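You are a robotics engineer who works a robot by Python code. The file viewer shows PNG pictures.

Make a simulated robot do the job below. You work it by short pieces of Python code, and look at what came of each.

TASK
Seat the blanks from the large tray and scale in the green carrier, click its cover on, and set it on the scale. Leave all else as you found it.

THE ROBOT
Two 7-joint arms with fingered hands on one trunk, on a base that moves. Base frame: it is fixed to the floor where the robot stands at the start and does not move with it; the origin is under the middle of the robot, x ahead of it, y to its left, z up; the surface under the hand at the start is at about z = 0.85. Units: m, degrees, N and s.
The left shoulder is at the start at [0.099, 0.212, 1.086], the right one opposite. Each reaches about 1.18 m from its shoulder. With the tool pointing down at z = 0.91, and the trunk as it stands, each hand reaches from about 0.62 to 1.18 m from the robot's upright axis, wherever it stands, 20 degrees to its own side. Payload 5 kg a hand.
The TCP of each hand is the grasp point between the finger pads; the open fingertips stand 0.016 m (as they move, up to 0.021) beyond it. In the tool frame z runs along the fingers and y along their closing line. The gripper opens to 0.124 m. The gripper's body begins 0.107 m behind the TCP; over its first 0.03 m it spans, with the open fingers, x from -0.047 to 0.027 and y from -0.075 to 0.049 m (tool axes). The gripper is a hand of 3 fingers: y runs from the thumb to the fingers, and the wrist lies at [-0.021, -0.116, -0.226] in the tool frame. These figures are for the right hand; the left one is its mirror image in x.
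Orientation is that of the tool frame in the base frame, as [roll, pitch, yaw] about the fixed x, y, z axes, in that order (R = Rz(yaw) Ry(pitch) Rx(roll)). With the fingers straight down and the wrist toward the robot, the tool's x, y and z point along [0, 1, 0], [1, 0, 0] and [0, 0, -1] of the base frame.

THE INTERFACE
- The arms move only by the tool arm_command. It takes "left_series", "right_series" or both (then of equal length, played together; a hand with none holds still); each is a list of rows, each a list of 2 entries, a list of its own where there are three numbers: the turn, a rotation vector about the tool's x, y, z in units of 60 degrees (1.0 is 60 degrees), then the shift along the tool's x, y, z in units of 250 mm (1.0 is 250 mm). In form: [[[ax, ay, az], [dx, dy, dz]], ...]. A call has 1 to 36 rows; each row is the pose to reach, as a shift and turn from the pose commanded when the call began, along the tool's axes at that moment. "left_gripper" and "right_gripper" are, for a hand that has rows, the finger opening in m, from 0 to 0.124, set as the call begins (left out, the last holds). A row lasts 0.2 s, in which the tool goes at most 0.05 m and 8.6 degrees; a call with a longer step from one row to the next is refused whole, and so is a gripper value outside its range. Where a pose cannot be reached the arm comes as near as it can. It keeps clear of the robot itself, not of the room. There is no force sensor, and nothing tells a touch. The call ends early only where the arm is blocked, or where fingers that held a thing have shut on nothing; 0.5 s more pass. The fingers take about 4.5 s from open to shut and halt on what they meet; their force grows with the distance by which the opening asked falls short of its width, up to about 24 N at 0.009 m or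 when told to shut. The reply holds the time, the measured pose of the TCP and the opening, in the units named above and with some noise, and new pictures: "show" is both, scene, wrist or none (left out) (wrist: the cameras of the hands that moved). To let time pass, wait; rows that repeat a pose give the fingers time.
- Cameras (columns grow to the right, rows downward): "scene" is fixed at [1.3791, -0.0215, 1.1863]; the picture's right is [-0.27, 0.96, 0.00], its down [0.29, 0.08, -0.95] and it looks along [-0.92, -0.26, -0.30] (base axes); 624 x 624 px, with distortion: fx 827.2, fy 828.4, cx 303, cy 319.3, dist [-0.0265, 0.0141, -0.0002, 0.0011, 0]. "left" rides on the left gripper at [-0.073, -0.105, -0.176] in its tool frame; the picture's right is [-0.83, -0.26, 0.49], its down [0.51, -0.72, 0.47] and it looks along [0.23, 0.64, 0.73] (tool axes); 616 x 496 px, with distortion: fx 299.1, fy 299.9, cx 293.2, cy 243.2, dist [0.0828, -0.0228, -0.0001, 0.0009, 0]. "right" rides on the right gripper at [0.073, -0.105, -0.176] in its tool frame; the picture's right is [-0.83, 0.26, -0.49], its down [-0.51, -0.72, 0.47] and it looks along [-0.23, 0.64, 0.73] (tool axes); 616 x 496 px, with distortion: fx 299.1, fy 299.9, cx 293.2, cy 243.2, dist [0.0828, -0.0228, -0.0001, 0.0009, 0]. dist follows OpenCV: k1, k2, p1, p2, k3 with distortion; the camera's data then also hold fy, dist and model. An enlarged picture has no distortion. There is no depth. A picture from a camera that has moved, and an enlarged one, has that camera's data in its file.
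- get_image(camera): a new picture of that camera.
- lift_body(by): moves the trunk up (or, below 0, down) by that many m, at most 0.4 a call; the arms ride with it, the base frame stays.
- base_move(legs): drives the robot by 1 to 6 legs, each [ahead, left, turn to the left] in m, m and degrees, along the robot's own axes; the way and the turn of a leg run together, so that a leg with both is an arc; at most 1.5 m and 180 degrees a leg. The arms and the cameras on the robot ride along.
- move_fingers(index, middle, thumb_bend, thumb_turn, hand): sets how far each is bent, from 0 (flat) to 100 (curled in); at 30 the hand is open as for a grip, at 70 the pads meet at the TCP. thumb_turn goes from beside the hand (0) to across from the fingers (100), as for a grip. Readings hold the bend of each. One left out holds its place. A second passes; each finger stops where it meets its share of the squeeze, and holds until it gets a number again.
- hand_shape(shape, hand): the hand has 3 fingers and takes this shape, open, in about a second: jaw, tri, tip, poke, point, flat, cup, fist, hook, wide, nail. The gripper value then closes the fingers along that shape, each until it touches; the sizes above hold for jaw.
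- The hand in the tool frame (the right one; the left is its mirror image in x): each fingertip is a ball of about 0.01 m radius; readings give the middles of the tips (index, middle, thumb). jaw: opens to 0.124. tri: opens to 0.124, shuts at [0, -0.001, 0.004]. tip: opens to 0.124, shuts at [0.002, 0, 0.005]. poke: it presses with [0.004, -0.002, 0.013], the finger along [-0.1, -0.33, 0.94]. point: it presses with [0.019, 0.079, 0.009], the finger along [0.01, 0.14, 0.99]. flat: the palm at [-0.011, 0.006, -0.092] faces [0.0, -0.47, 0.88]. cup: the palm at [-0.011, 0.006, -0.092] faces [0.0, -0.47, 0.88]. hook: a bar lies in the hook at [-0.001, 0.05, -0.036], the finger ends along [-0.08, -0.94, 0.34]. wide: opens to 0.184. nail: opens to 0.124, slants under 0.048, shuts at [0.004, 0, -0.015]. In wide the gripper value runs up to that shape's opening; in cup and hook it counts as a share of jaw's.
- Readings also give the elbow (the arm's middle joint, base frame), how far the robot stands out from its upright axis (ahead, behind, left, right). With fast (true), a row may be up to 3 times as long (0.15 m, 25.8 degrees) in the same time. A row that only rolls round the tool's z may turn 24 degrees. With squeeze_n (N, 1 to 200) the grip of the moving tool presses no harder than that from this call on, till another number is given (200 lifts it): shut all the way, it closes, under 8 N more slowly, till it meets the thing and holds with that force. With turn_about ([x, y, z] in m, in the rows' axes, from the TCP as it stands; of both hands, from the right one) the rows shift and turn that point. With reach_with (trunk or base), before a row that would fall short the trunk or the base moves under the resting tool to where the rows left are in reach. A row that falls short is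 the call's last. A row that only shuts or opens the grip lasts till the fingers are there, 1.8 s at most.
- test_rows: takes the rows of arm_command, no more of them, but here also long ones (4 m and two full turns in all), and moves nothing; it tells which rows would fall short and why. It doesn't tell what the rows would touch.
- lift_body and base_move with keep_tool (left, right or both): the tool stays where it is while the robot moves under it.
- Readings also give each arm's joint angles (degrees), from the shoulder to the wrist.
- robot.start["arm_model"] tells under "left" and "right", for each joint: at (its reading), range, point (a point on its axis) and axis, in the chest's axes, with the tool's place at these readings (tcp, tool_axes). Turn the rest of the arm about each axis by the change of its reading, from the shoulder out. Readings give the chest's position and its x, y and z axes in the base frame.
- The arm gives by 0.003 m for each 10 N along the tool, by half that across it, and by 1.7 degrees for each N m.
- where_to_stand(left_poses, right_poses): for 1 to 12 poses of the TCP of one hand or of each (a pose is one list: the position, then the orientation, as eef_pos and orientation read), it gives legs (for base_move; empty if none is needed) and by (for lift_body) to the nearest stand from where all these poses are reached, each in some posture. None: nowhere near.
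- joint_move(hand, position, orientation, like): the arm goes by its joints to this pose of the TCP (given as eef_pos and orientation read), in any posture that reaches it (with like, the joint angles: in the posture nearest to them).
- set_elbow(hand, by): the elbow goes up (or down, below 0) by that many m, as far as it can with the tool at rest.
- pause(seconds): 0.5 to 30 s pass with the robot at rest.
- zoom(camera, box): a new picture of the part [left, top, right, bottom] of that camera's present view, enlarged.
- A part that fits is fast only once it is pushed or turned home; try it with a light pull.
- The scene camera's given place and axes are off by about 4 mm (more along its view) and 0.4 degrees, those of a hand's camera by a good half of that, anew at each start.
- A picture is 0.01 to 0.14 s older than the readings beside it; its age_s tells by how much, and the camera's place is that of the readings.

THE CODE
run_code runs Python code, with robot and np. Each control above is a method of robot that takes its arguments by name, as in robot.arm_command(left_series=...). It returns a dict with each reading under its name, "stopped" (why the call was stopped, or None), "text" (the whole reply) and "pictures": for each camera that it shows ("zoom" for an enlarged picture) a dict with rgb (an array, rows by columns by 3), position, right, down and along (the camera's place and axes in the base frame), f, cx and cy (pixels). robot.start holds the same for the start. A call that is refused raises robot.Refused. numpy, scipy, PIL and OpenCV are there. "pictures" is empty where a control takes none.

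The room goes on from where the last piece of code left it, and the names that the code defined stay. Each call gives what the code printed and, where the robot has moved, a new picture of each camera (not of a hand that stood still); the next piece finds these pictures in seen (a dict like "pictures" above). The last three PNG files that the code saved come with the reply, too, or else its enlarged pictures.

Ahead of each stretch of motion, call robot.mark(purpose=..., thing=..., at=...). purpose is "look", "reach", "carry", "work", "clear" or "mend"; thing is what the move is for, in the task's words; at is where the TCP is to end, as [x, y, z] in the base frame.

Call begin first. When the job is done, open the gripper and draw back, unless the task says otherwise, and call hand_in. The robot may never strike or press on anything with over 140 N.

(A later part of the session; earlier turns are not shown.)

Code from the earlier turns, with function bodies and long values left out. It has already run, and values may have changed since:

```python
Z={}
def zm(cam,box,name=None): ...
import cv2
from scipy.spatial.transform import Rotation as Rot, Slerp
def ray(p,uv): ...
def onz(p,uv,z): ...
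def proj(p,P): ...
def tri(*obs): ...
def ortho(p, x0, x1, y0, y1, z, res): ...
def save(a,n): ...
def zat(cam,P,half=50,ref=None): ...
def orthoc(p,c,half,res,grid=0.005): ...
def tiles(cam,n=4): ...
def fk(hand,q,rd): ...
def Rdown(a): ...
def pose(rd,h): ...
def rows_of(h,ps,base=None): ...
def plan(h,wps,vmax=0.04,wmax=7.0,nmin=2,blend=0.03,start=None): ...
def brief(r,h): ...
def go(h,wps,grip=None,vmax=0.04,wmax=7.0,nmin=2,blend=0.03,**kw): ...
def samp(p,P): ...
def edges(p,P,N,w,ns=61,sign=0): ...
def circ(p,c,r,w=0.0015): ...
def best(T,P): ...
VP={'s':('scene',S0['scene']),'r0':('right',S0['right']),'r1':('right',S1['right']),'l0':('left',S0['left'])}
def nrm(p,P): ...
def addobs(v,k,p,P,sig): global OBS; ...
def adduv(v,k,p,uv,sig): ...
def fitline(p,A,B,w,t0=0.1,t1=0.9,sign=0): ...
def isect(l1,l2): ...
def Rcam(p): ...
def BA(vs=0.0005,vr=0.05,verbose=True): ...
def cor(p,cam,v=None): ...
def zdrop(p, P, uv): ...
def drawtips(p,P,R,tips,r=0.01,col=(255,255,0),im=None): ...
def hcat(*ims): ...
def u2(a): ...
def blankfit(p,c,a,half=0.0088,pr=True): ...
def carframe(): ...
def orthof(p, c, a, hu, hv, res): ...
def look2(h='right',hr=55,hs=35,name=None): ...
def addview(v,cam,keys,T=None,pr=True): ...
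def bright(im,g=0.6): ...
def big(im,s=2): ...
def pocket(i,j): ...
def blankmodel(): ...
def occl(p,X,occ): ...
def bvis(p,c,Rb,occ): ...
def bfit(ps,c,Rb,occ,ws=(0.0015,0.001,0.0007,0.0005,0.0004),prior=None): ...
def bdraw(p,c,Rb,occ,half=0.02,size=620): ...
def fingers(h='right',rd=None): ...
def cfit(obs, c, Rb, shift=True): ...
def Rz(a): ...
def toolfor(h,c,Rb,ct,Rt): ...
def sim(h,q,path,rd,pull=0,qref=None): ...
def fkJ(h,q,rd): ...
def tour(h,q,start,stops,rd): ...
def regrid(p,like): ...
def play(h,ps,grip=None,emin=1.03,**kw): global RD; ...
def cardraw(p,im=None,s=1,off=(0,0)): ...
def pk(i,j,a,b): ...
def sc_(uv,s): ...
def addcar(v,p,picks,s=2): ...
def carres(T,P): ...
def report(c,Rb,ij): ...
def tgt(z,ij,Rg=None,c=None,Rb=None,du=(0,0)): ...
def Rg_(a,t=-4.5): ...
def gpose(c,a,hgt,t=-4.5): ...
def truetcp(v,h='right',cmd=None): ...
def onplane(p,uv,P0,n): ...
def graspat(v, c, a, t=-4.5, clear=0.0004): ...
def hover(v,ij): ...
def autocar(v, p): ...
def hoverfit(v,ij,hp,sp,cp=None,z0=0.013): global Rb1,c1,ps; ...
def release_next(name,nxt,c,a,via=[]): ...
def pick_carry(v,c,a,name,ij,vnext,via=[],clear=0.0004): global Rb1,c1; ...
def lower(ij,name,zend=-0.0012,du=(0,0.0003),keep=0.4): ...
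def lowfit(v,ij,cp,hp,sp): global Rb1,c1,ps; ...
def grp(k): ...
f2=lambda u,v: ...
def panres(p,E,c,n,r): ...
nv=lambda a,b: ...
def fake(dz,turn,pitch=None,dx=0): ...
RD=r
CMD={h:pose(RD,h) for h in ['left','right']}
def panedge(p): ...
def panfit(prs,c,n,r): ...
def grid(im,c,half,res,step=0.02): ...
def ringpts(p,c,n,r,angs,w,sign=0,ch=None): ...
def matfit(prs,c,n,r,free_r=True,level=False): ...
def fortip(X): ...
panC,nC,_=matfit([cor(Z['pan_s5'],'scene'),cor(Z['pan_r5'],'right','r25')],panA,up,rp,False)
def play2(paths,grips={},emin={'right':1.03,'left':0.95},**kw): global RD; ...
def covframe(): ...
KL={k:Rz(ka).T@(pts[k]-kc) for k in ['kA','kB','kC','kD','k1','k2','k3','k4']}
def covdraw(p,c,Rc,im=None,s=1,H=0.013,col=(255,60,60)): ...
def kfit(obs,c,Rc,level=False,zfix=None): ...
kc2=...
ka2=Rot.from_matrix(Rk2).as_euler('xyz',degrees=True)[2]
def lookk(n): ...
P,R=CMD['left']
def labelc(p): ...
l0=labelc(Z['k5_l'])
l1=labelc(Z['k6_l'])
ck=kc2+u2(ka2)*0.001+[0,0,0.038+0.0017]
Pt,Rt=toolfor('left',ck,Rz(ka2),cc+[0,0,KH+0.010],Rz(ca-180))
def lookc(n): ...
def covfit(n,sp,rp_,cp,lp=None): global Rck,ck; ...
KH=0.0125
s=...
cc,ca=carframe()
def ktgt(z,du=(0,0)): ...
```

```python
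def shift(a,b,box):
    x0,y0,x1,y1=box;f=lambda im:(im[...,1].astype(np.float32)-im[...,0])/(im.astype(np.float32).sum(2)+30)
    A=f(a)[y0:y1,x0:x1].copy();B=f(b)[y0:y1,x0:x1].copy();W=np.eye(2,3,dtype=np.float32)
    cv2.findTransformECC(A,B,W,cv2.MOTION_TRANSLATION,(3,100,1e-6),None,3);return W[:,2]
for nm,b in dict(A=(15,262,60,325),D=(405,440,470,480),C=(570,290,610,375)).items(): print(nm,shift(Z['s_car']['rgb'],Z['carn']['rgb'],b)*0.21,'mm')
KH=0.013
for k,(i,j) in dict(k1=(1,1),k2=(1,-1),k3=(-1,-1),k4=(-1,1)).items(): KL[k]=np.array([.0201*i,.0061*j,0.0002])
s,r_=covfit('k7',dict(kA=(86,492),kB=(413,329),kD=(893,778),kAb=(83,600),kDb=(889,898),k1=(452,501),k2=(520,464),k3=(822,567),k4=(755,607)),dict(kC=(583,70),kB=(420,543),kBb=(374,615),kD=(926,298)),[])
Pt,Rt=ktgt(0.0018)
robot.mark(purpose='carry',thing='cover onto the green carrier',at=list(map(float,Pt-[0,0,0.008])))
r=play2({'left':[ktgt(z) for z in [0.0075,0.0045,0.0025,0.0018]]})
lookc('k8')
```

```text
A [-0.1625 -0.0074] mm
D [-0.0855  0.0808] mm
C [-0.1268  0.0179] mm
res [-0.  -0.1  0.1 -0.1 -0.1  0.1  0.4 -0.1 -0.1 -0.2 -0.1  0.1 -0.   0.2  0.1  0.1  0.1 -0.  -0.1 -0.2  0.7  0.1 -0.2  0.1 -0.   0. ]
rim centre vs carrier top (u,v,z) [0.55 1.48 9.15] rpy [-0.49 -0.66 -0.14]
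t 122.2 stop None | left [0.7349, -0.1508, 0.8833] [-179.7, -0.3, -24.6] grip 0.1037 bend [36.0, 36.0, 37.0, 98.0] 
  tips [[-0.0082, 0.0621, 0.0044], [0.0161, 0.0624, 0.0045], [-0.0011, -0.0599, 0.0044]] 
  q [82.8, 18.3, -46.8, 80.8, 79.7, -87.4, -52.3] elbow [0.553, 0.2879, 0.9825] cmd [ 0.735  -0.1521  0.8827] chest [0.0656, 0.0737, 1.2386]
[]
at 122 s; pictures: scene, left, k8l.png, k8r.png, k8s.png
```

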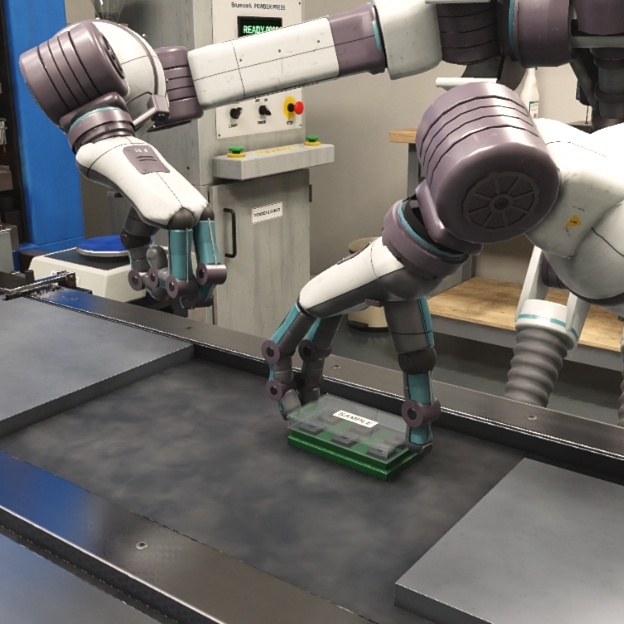

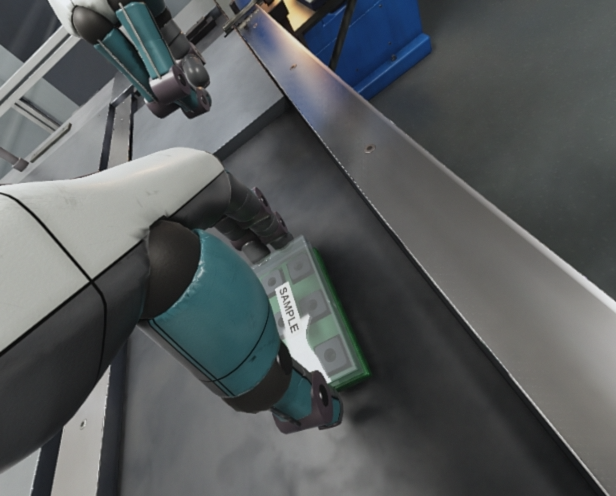

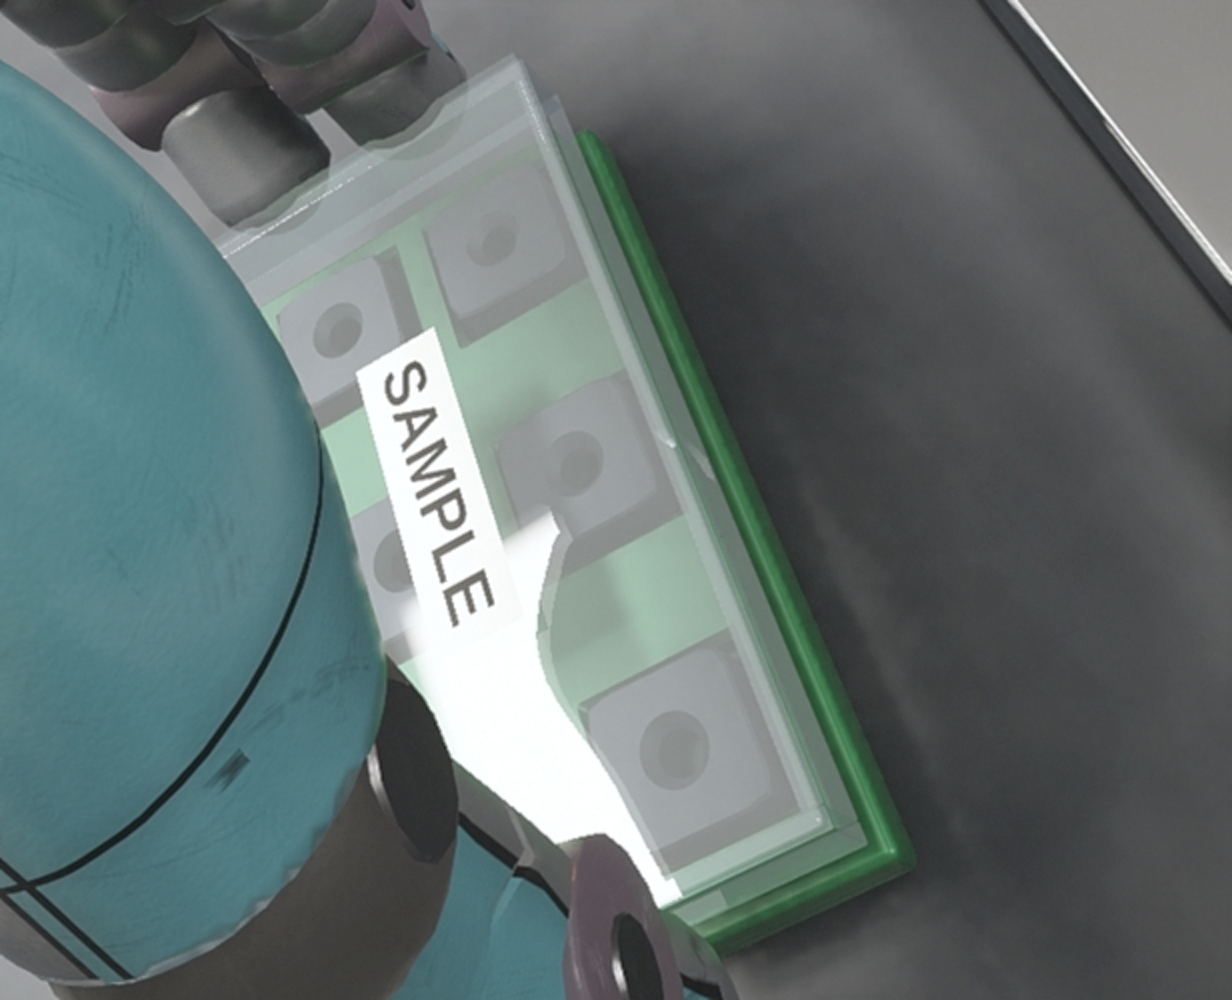

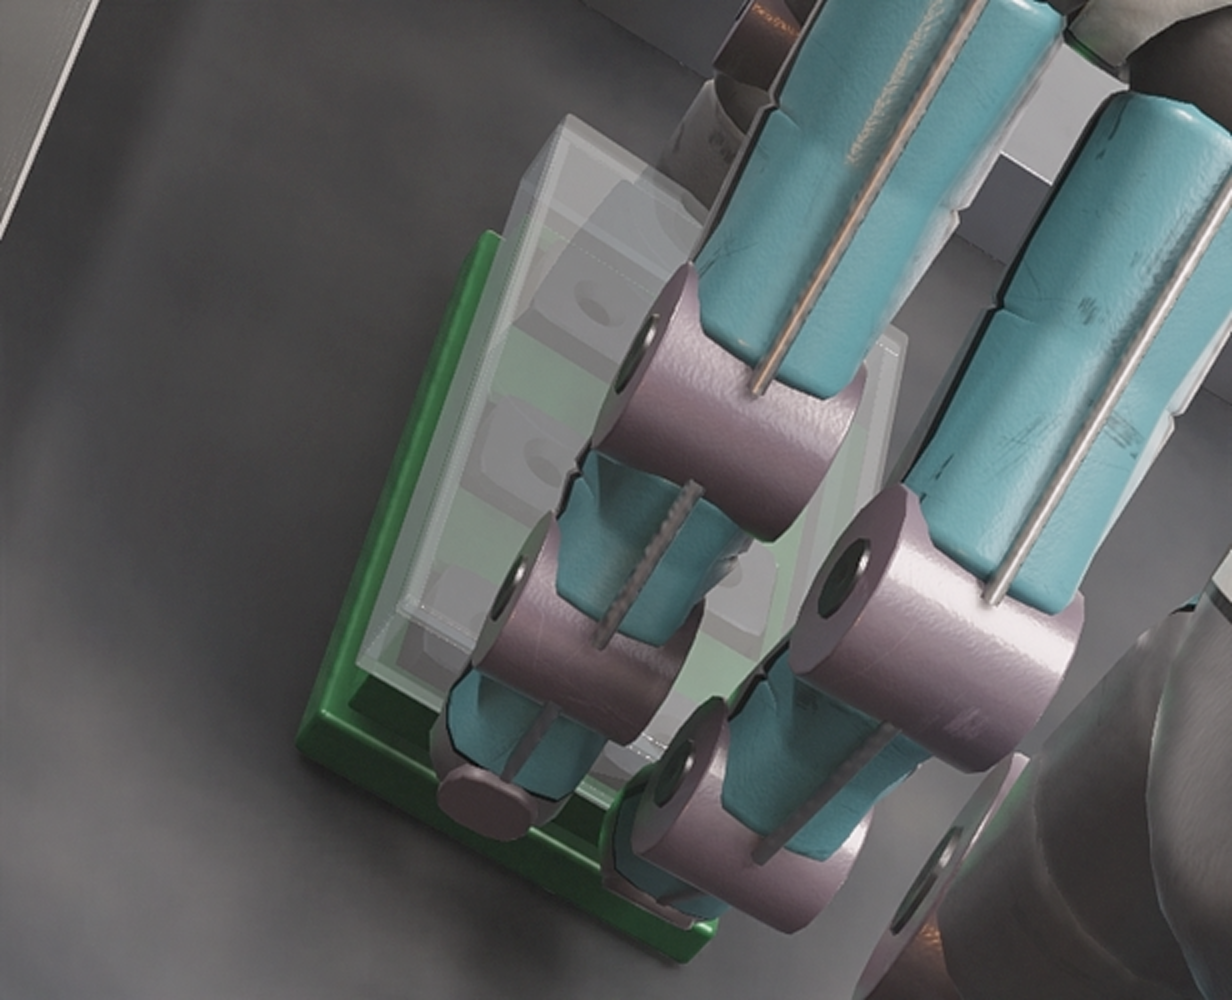

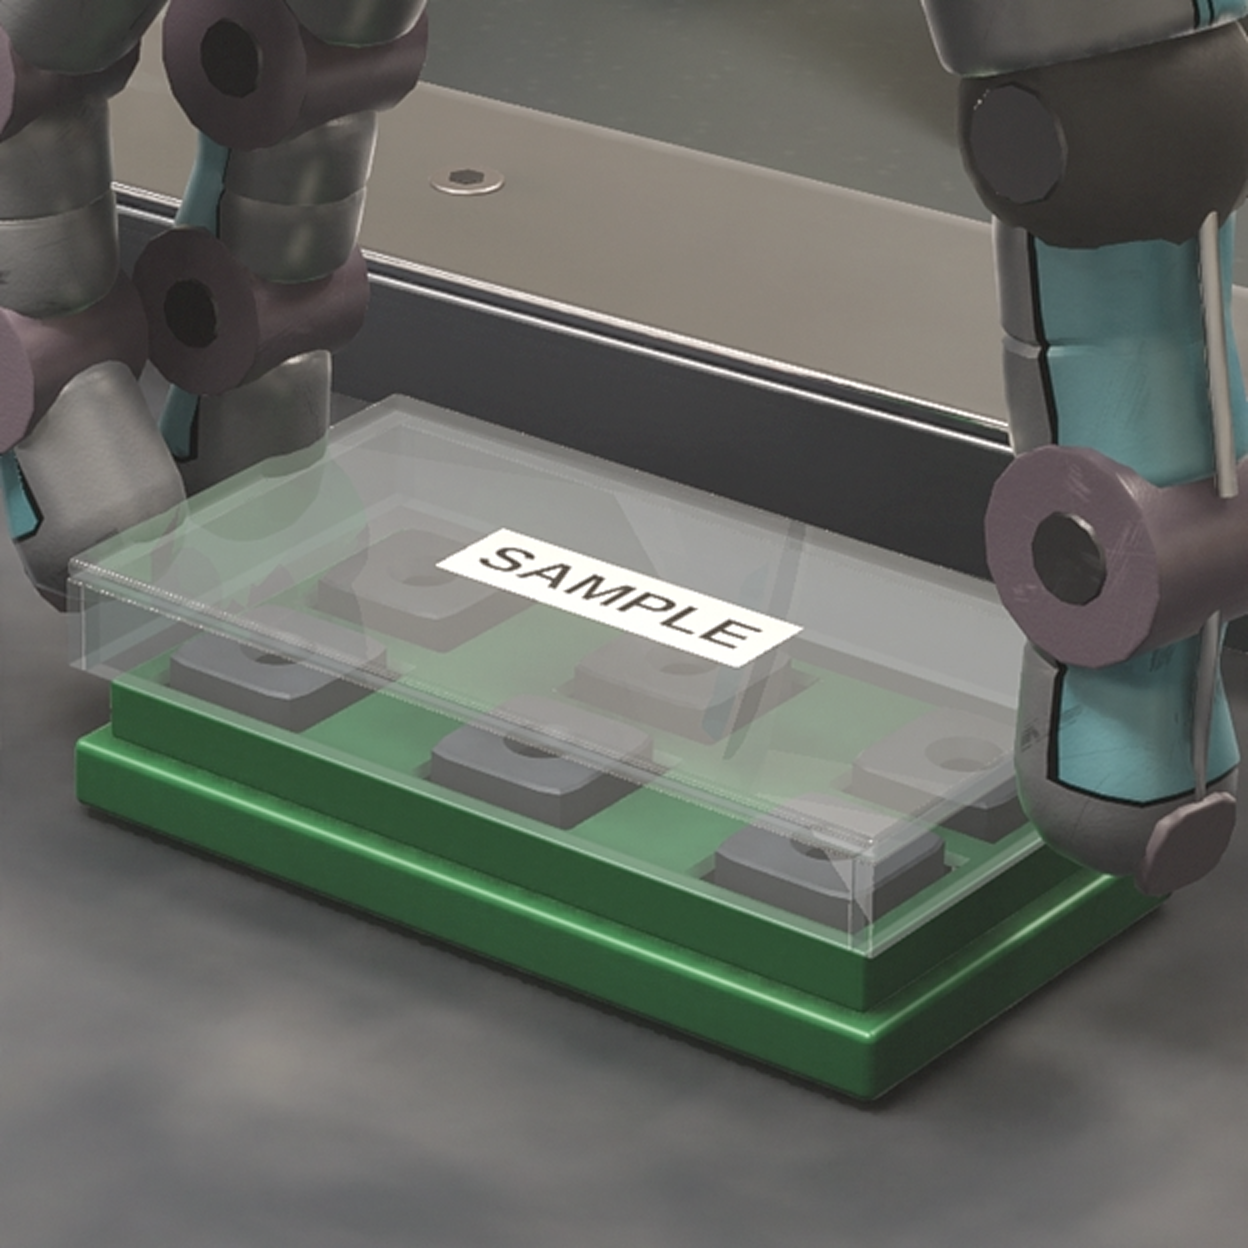

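```python
s,r_=covfit('k8',dict(kA=(70,558),kB=(398,393),kD=(874,837),kAb=(67,666),kDb=(871,957),k1=(435,565),k2=(503,528),k3=(804,629),k4=(737,669)),dict(kC=(568,112),kB=(401,596),kBb=(356,665),kD=(909,336)),[((-.05,.026),(371.5,671)),((-.05,-.026),(727.5,875)),((.05,.026),(528.5,213))])
cc,ca=carframe();off=Rz(ca).T@(ck+Rck@[0,0,-KH]-cc);assert abs(off[:2]).max()<0.0012
P,R=CMD['left'];d=-Rz(ca)@np.r_[off[:2]+[0.0001,0.00005],0]*0.8
path=[(P+d+[0,0,z-off[2]],R) for z in [0.0008,-0.0005,-0.002,-0.0035]]
r=play2({'left':path})
lookc('k9')
```

```text
res [-0.  -0.1 -0.  -0.  -0.1  0.1  0.5 -0.  -0.1 -0.1 -0.1  0.1 -0.   0.2  0.1 -0.   0.1 -0.1 -0.   0.   0.5  0.1 -0.2  0.  -0.  -0. ]
rim centre vs carrier top (u,v,z) [-0.24 -0.22  2.15] rpy [-0.25  0.09 -0.11]
t 123.3 stop None | left [0.7344, -0.1509, 0.8774] [-179.7, -0.3, -24.6] grip 0.1038 bend [36.0, 36.0, 37.0, 99.0] 
  tips [[-0.0082, 0.0621, 0.0044], [0.0161, 0.0624, 0.0045], [-0.0002, -0.0608, 0.0039]] 
  q [83.0, 18.8, -47.8, 80.8, 80.2, -86.6, -52.4] elbow [0.5509, 0.2918, 0.9835] cmd [ 0.7349 -0.1519  0.877 ] chest [0.066, 0.0742, 1.2385]
[]
at 123 s; pictures: scene, left, k9l.png, k9r.png, k9s.png
```

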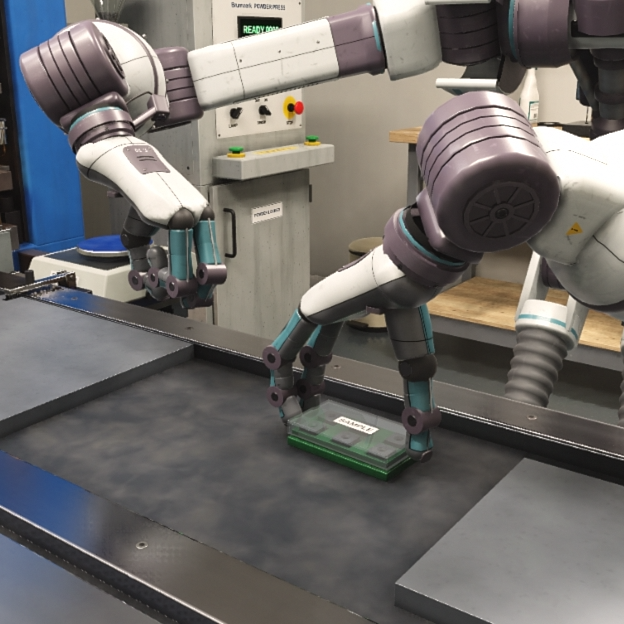

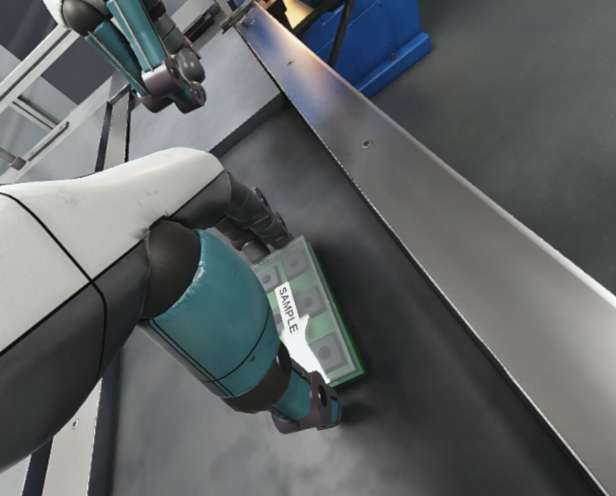

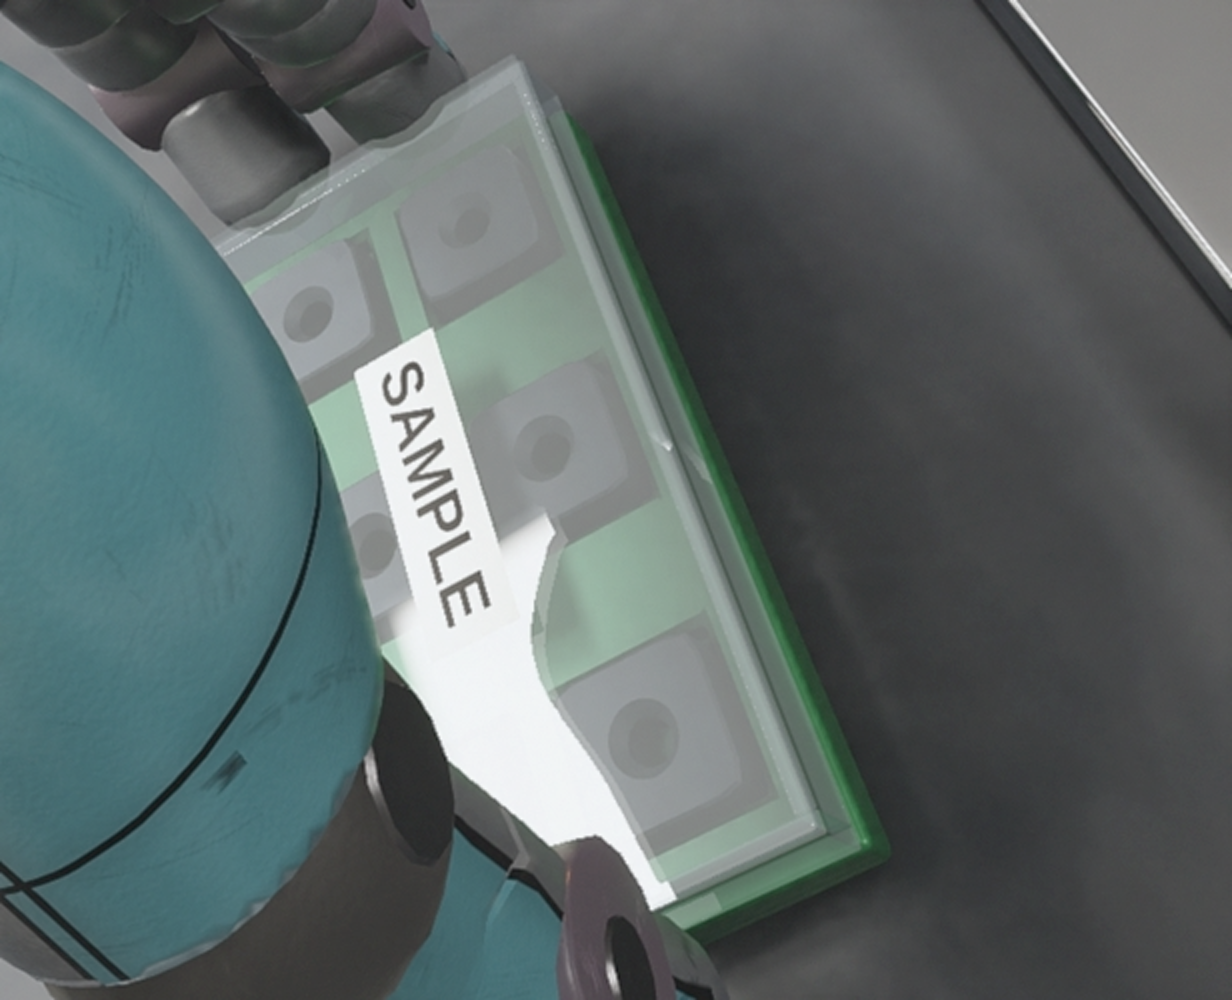

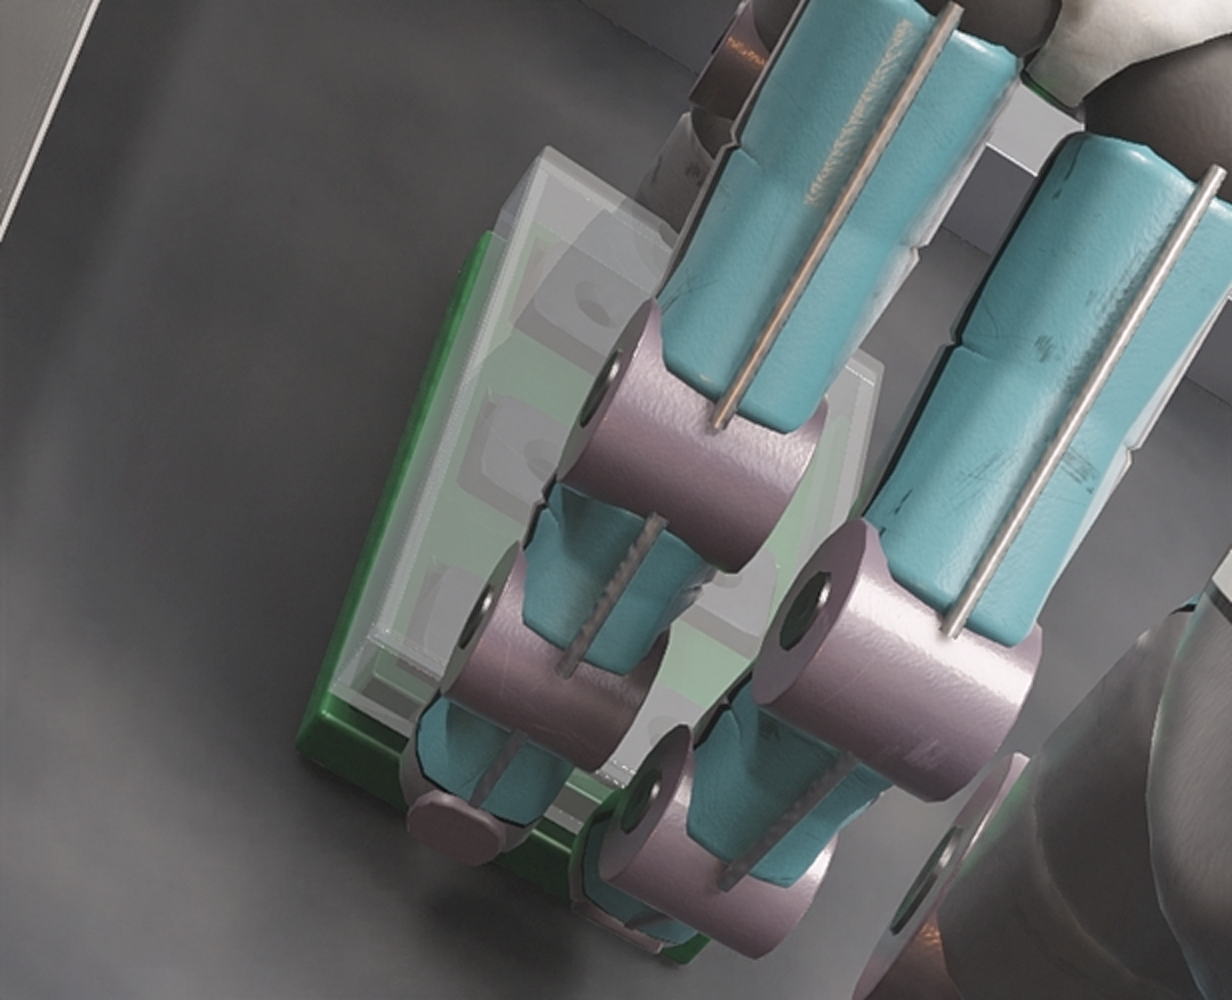

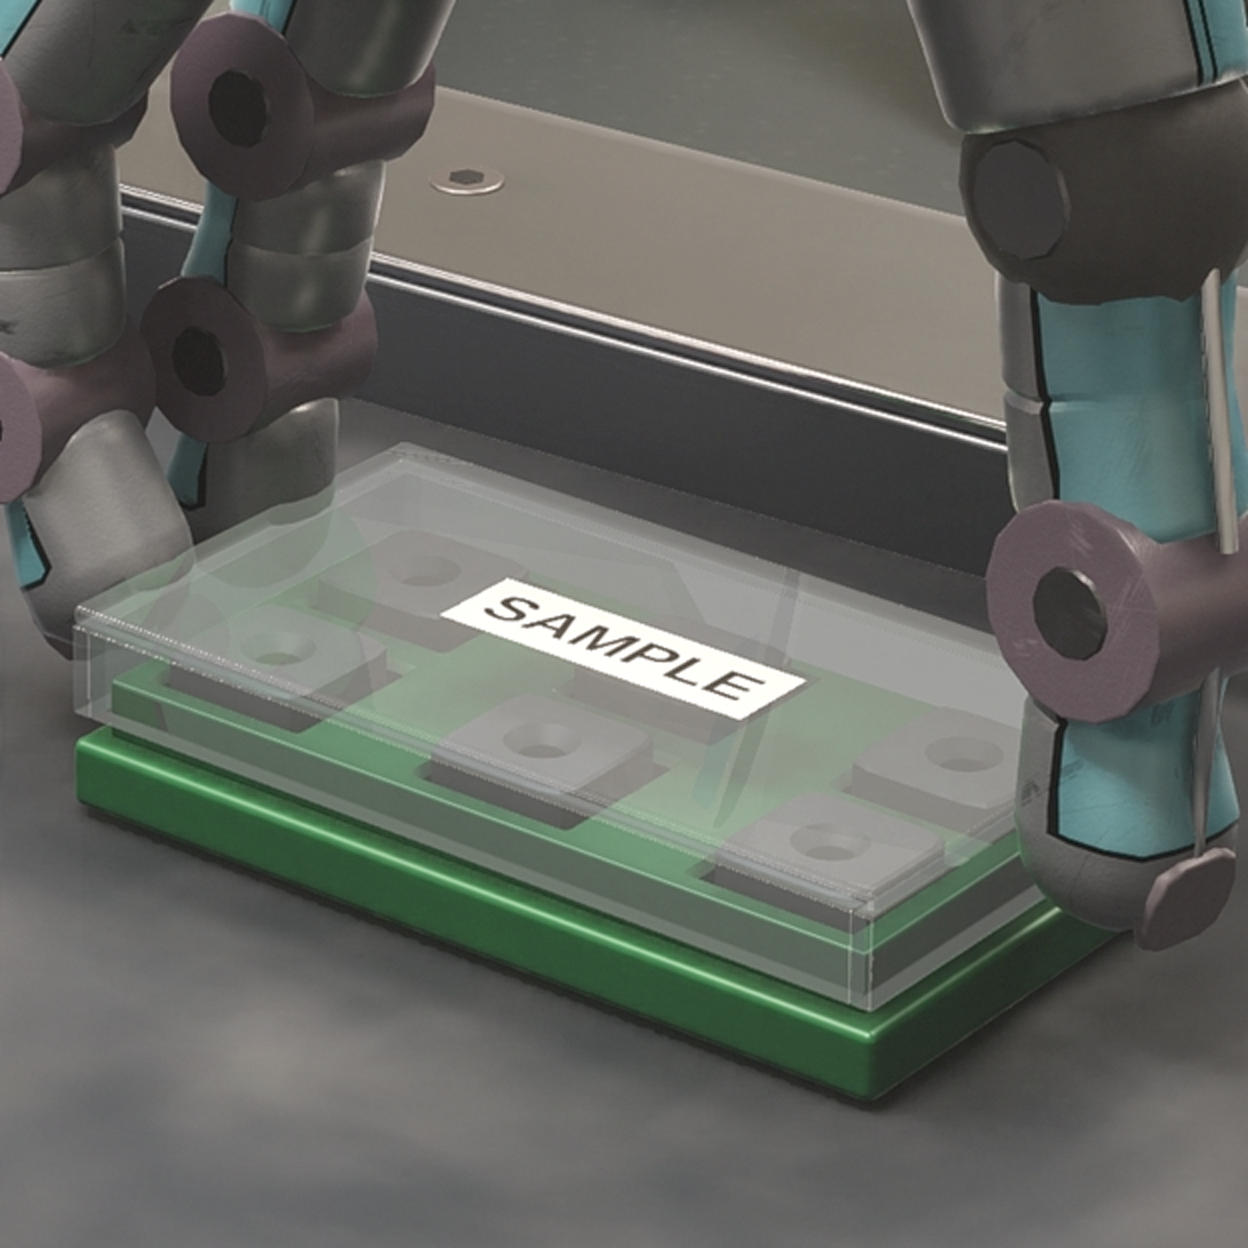

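```python
P,R=CMD['left'];Pseat=P-[0,0,0.003]
robot.mark(purpose='work',thing='press the cover home on the carrier',at=list(map(float,Pseat)))
r=play2({'left':[(P-[0,0,z],R) for z in [0.001,0.0025,0.004,0.0055,0.007,0.008]]},grips={'left':0.09},squeeze_n=16)
def looks(n):
    Z[n+'_r']=zm('right',[245,118,355,218]);Z[n+'_s']=zm('scene',[278,352,434,492])
    save(hcat(big(bright(Z[n+'_s']['rgb'][170:580],.75),1.6),bright(Z[n+'_r']['rgb'][:,100:520],.75)),n+'.png')
looks('k10')
```

```text
t 124.5 stop None | left [0.7337, -0.1523, 0.873] [-179.9, -0.5, -24.5] grip 0.1023 bend [36.0, 36.0, 38.0, 99.0] 
  tips [[-0.0072, 0.0612, 0.0058], [0.0153, 0.0625, 0.0035], [0.0003, -0.0587, 0.004]] 
  q [82.7, 18.7, -47.7, 80.7, 80.1, -86.2, -52.7] elbow [0.5524, 0.2919, 0.9806] cmd [ 0.7349 -0.1519  0.869 ] chest [0.0651, 0.0739, 1.2376]
[]
at 125 s; pictures: scene, left, k10.png
```

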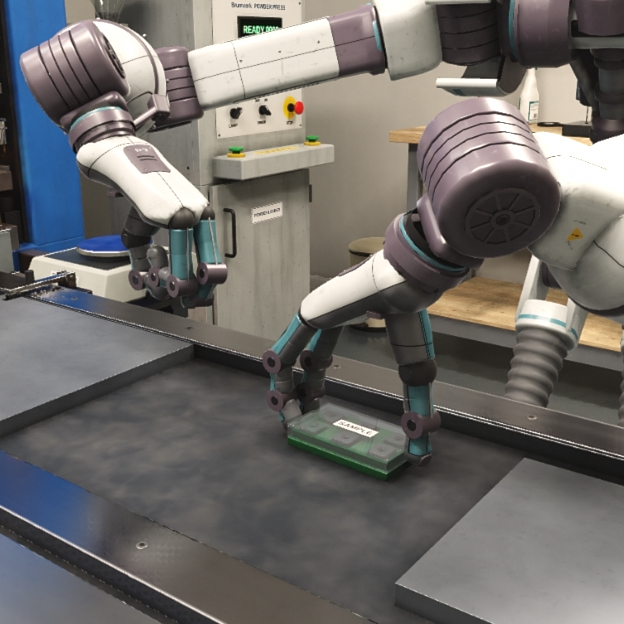

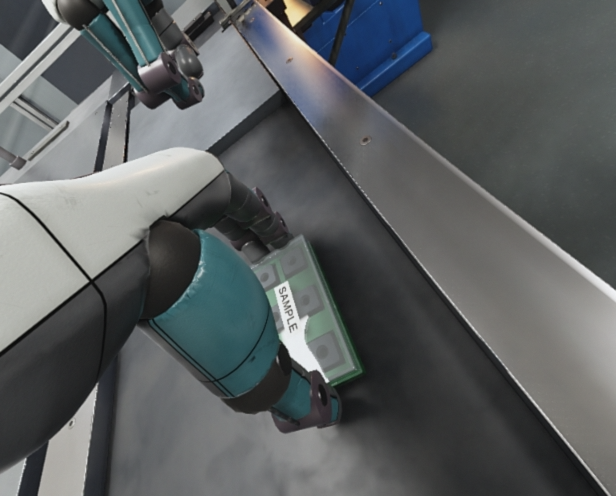

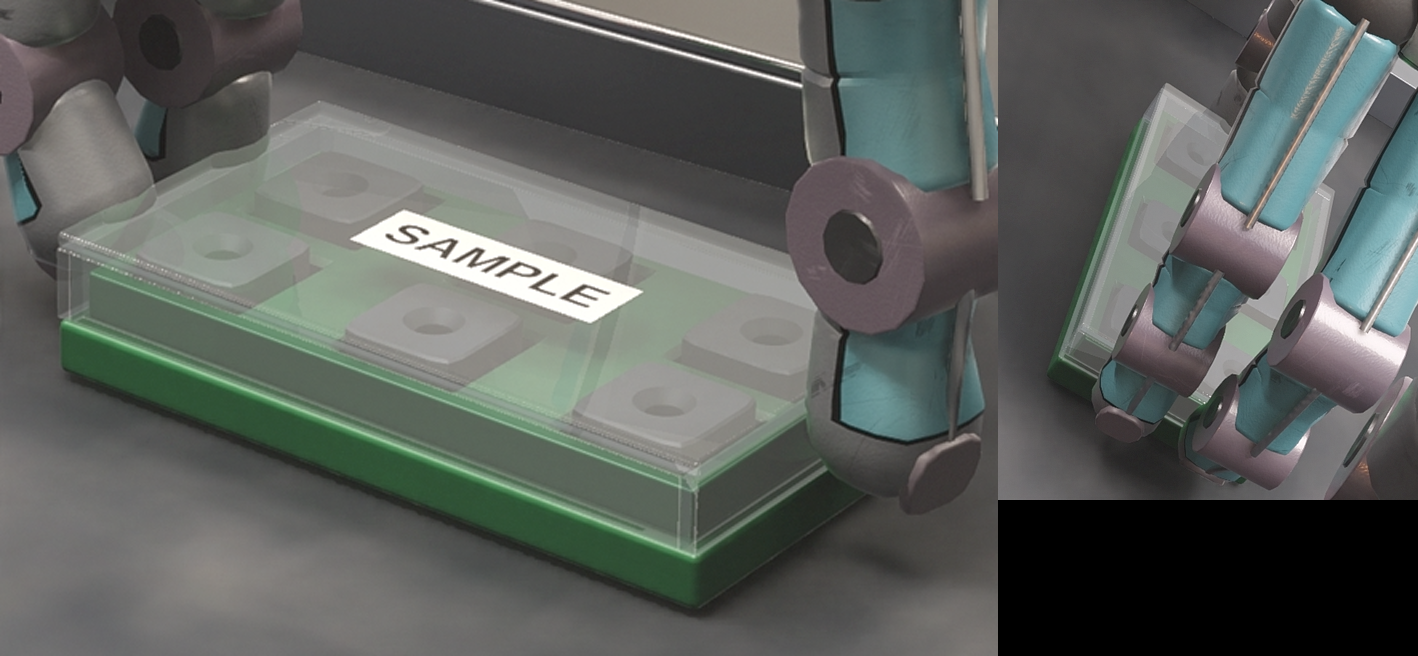

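```python
P,R=CMD['left']
robot.mark(purpose='work',thing='light pull to check the cover has clicked',at=list(map(float,Pseat+[0,0,0.004])))
r=play2({'left':[(Pseat+[0,0,z],R) for z in [-0.003,-0.0005,0.0015,0.003,0.004]]})
looks('k11')
```

```text
t 125.8 stop None | left [0.7348, -0.151, 0.8762] [-179.7, -0.2, -24.7] grip 0.1024 bend [36.0, 36.0, 38.0, 99.0] 
  tips [[-0.0072, 0.0612, 0.0058], [0.0153, 0.0625, 0.0035], [0.0003, -0.0587, 0.004]] 
  q [82.9, 18.7, -47.7, 80.8, 80.1, -86.6, -52.4] elbow [0.5531, 0.2913, 0.9809] cmd [ 0.7349 -0.1519  0.878 ] chest [0.0671, 0.0747, 1.2369]
[]
at 126 s; pictures: scene, k11.png
```

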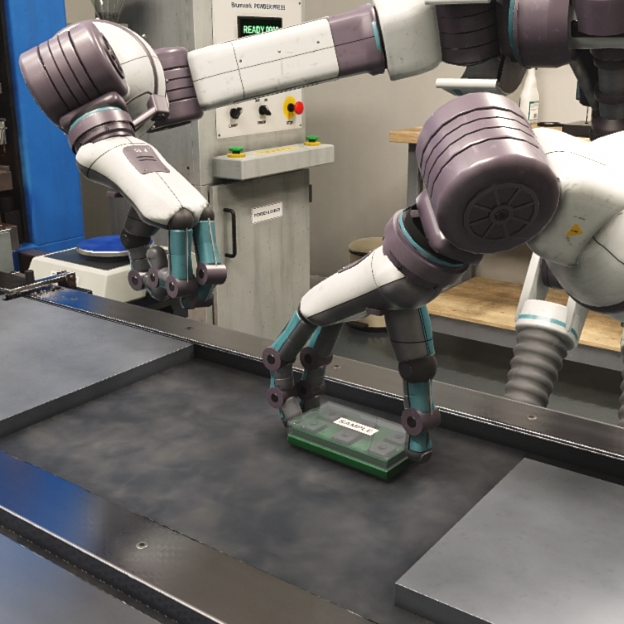

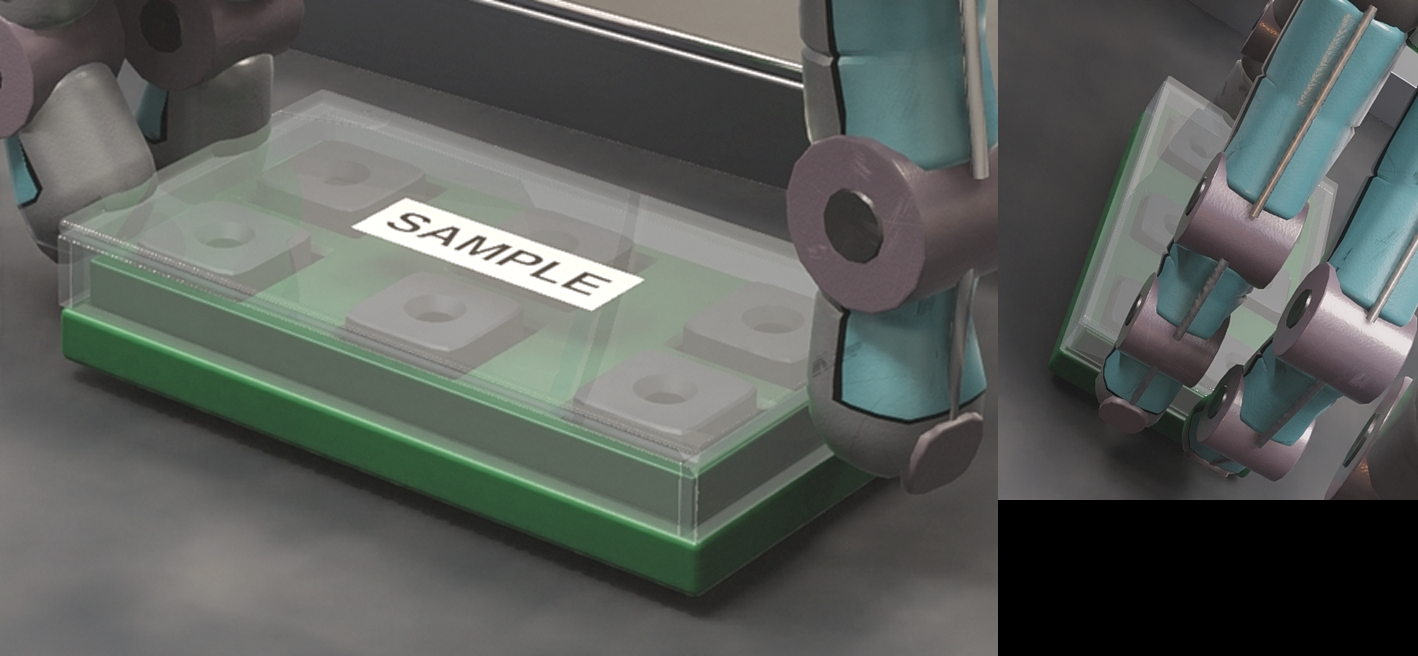

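```python
P,R=CMD['left']
robot.mark(purpose='clear',thing='closed carrier',at=[0.80,0.12,1.0])
r=play2({'left':[(Pseat+[0,0,z],R) for z in [0.0022,0.0006]]})
r=play2({'left':[CMD['left']]},grips={'left':0.124})
P,R=CMD['left']
r=play2({'left':plan('left',[(P+[0,0,0.06],R),([0.80,0.12,1.0],Rdown(-55))],blend=0.04)})
Z['k12_s']=zm('scene',[278,352,434,492]);Z['k12_r']=zm('right',[245,118,355,218])
save(big(bright(Z['k12_s']['rgb'],.75)),'o.png');save(big(bright(Z['k12_r']['rgb'],.75)),'o2.png')
tour('right',RD['right_joint angles'],CMD['right'],[('car',cc+[0,0,.002],Rdown(ca)),('up',cc+[0,0,.05],Rdown(ca)),('over',panC+[0,0,.06],Rdown(25)),('scale',panC+[0,0,.017],Rdown(25))],RD)
```

```text
t 126.3 stop None | left [0.7343, -0.1514, 0.8731] [-179.8, -0.2, -24.7] grip 0.1024 bend [36.0, 36.0, 38.0, 99.0] 
  tips [[-0.0072, 0.0612, 0.0058], [0.0153, 0.0625, 0.0035], [0.0003, -0.0587, 0.004]] 
  q [82.8, 18.7, -47.7, 80.6, 80.1, -86.5, -52.6] elbow [0.5529, 0.2901, 0.9804] cmd [ 0.7349 -0.1519  0.8746] chest [0.067, 0.0747, 1.2369]
[]
t 128.3 stop None | left [0.7342, -0.1513, 0.8729] [-179.7, -0.2, -24.7] grip 0.1175 bend [31.0, 30.0, 33.0, 97.0] 
  tips [[-0.009, 0.07, 0.0039], [0.0156, 0.072, 0.0043], [0.0009, -0.072, 0.0017]] 
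  q [82.8, 18.7, -47.7, 80.6, 80.1, -86.5, -52.6] elbow [0.5504, 0.2939, 0.9799] cmd [ 0.7349 -0.1519  0.8746] chest [0.0668, 0.0748, 1.2369]
[]
t 131.3 stop None | left [0.7998, 0.1213, 0.9998] [179.8, 0.1, 34.6] grip 0.1175 bend [31.0, 30.0, 33.0, 97.0] 
  tips [[-0.009, 0.07, 0.0039], [0.0156, 0.072, 0.0043], [0.0009, -0.072, 0.0017]] 
  q [75.0, 46.6, -30.3, 105.8, 67.9, -82.5, -1.7] elbow [0.4914, 0.5197, 1.02] cmd [0.8  0.12 1.  ] chest [0.0654, 0.0738, 1.2388]
[]
car [ 94.  36. -70.  89.  92. -63. -36.] elbow [ 0.32 -0.48  1.07] lowest [ 0.32 -0.48  1.07] err 0.0
up [ 97.  36. -69.  90.  93. -66. -34.] elbow [ 0.32 -0.49  1.09] lowest [ 0.32 -0.48  1.09] err 0.0
over [ 90. 120. -86. 105. 139. -52. -79.] elbow [-0.27 -0.5   1.33] lowest [ 0.32 -0.49  1.1 ] err 0.0
scale [ 90. 118. -91. 104. 139. -49. -82.] elbow [-0.26 -0.51  1.32] lowest [-0.26 -0.51  1.32] err 0.0
at 132 s; pictures: scene, left, o.png, o2.png
```

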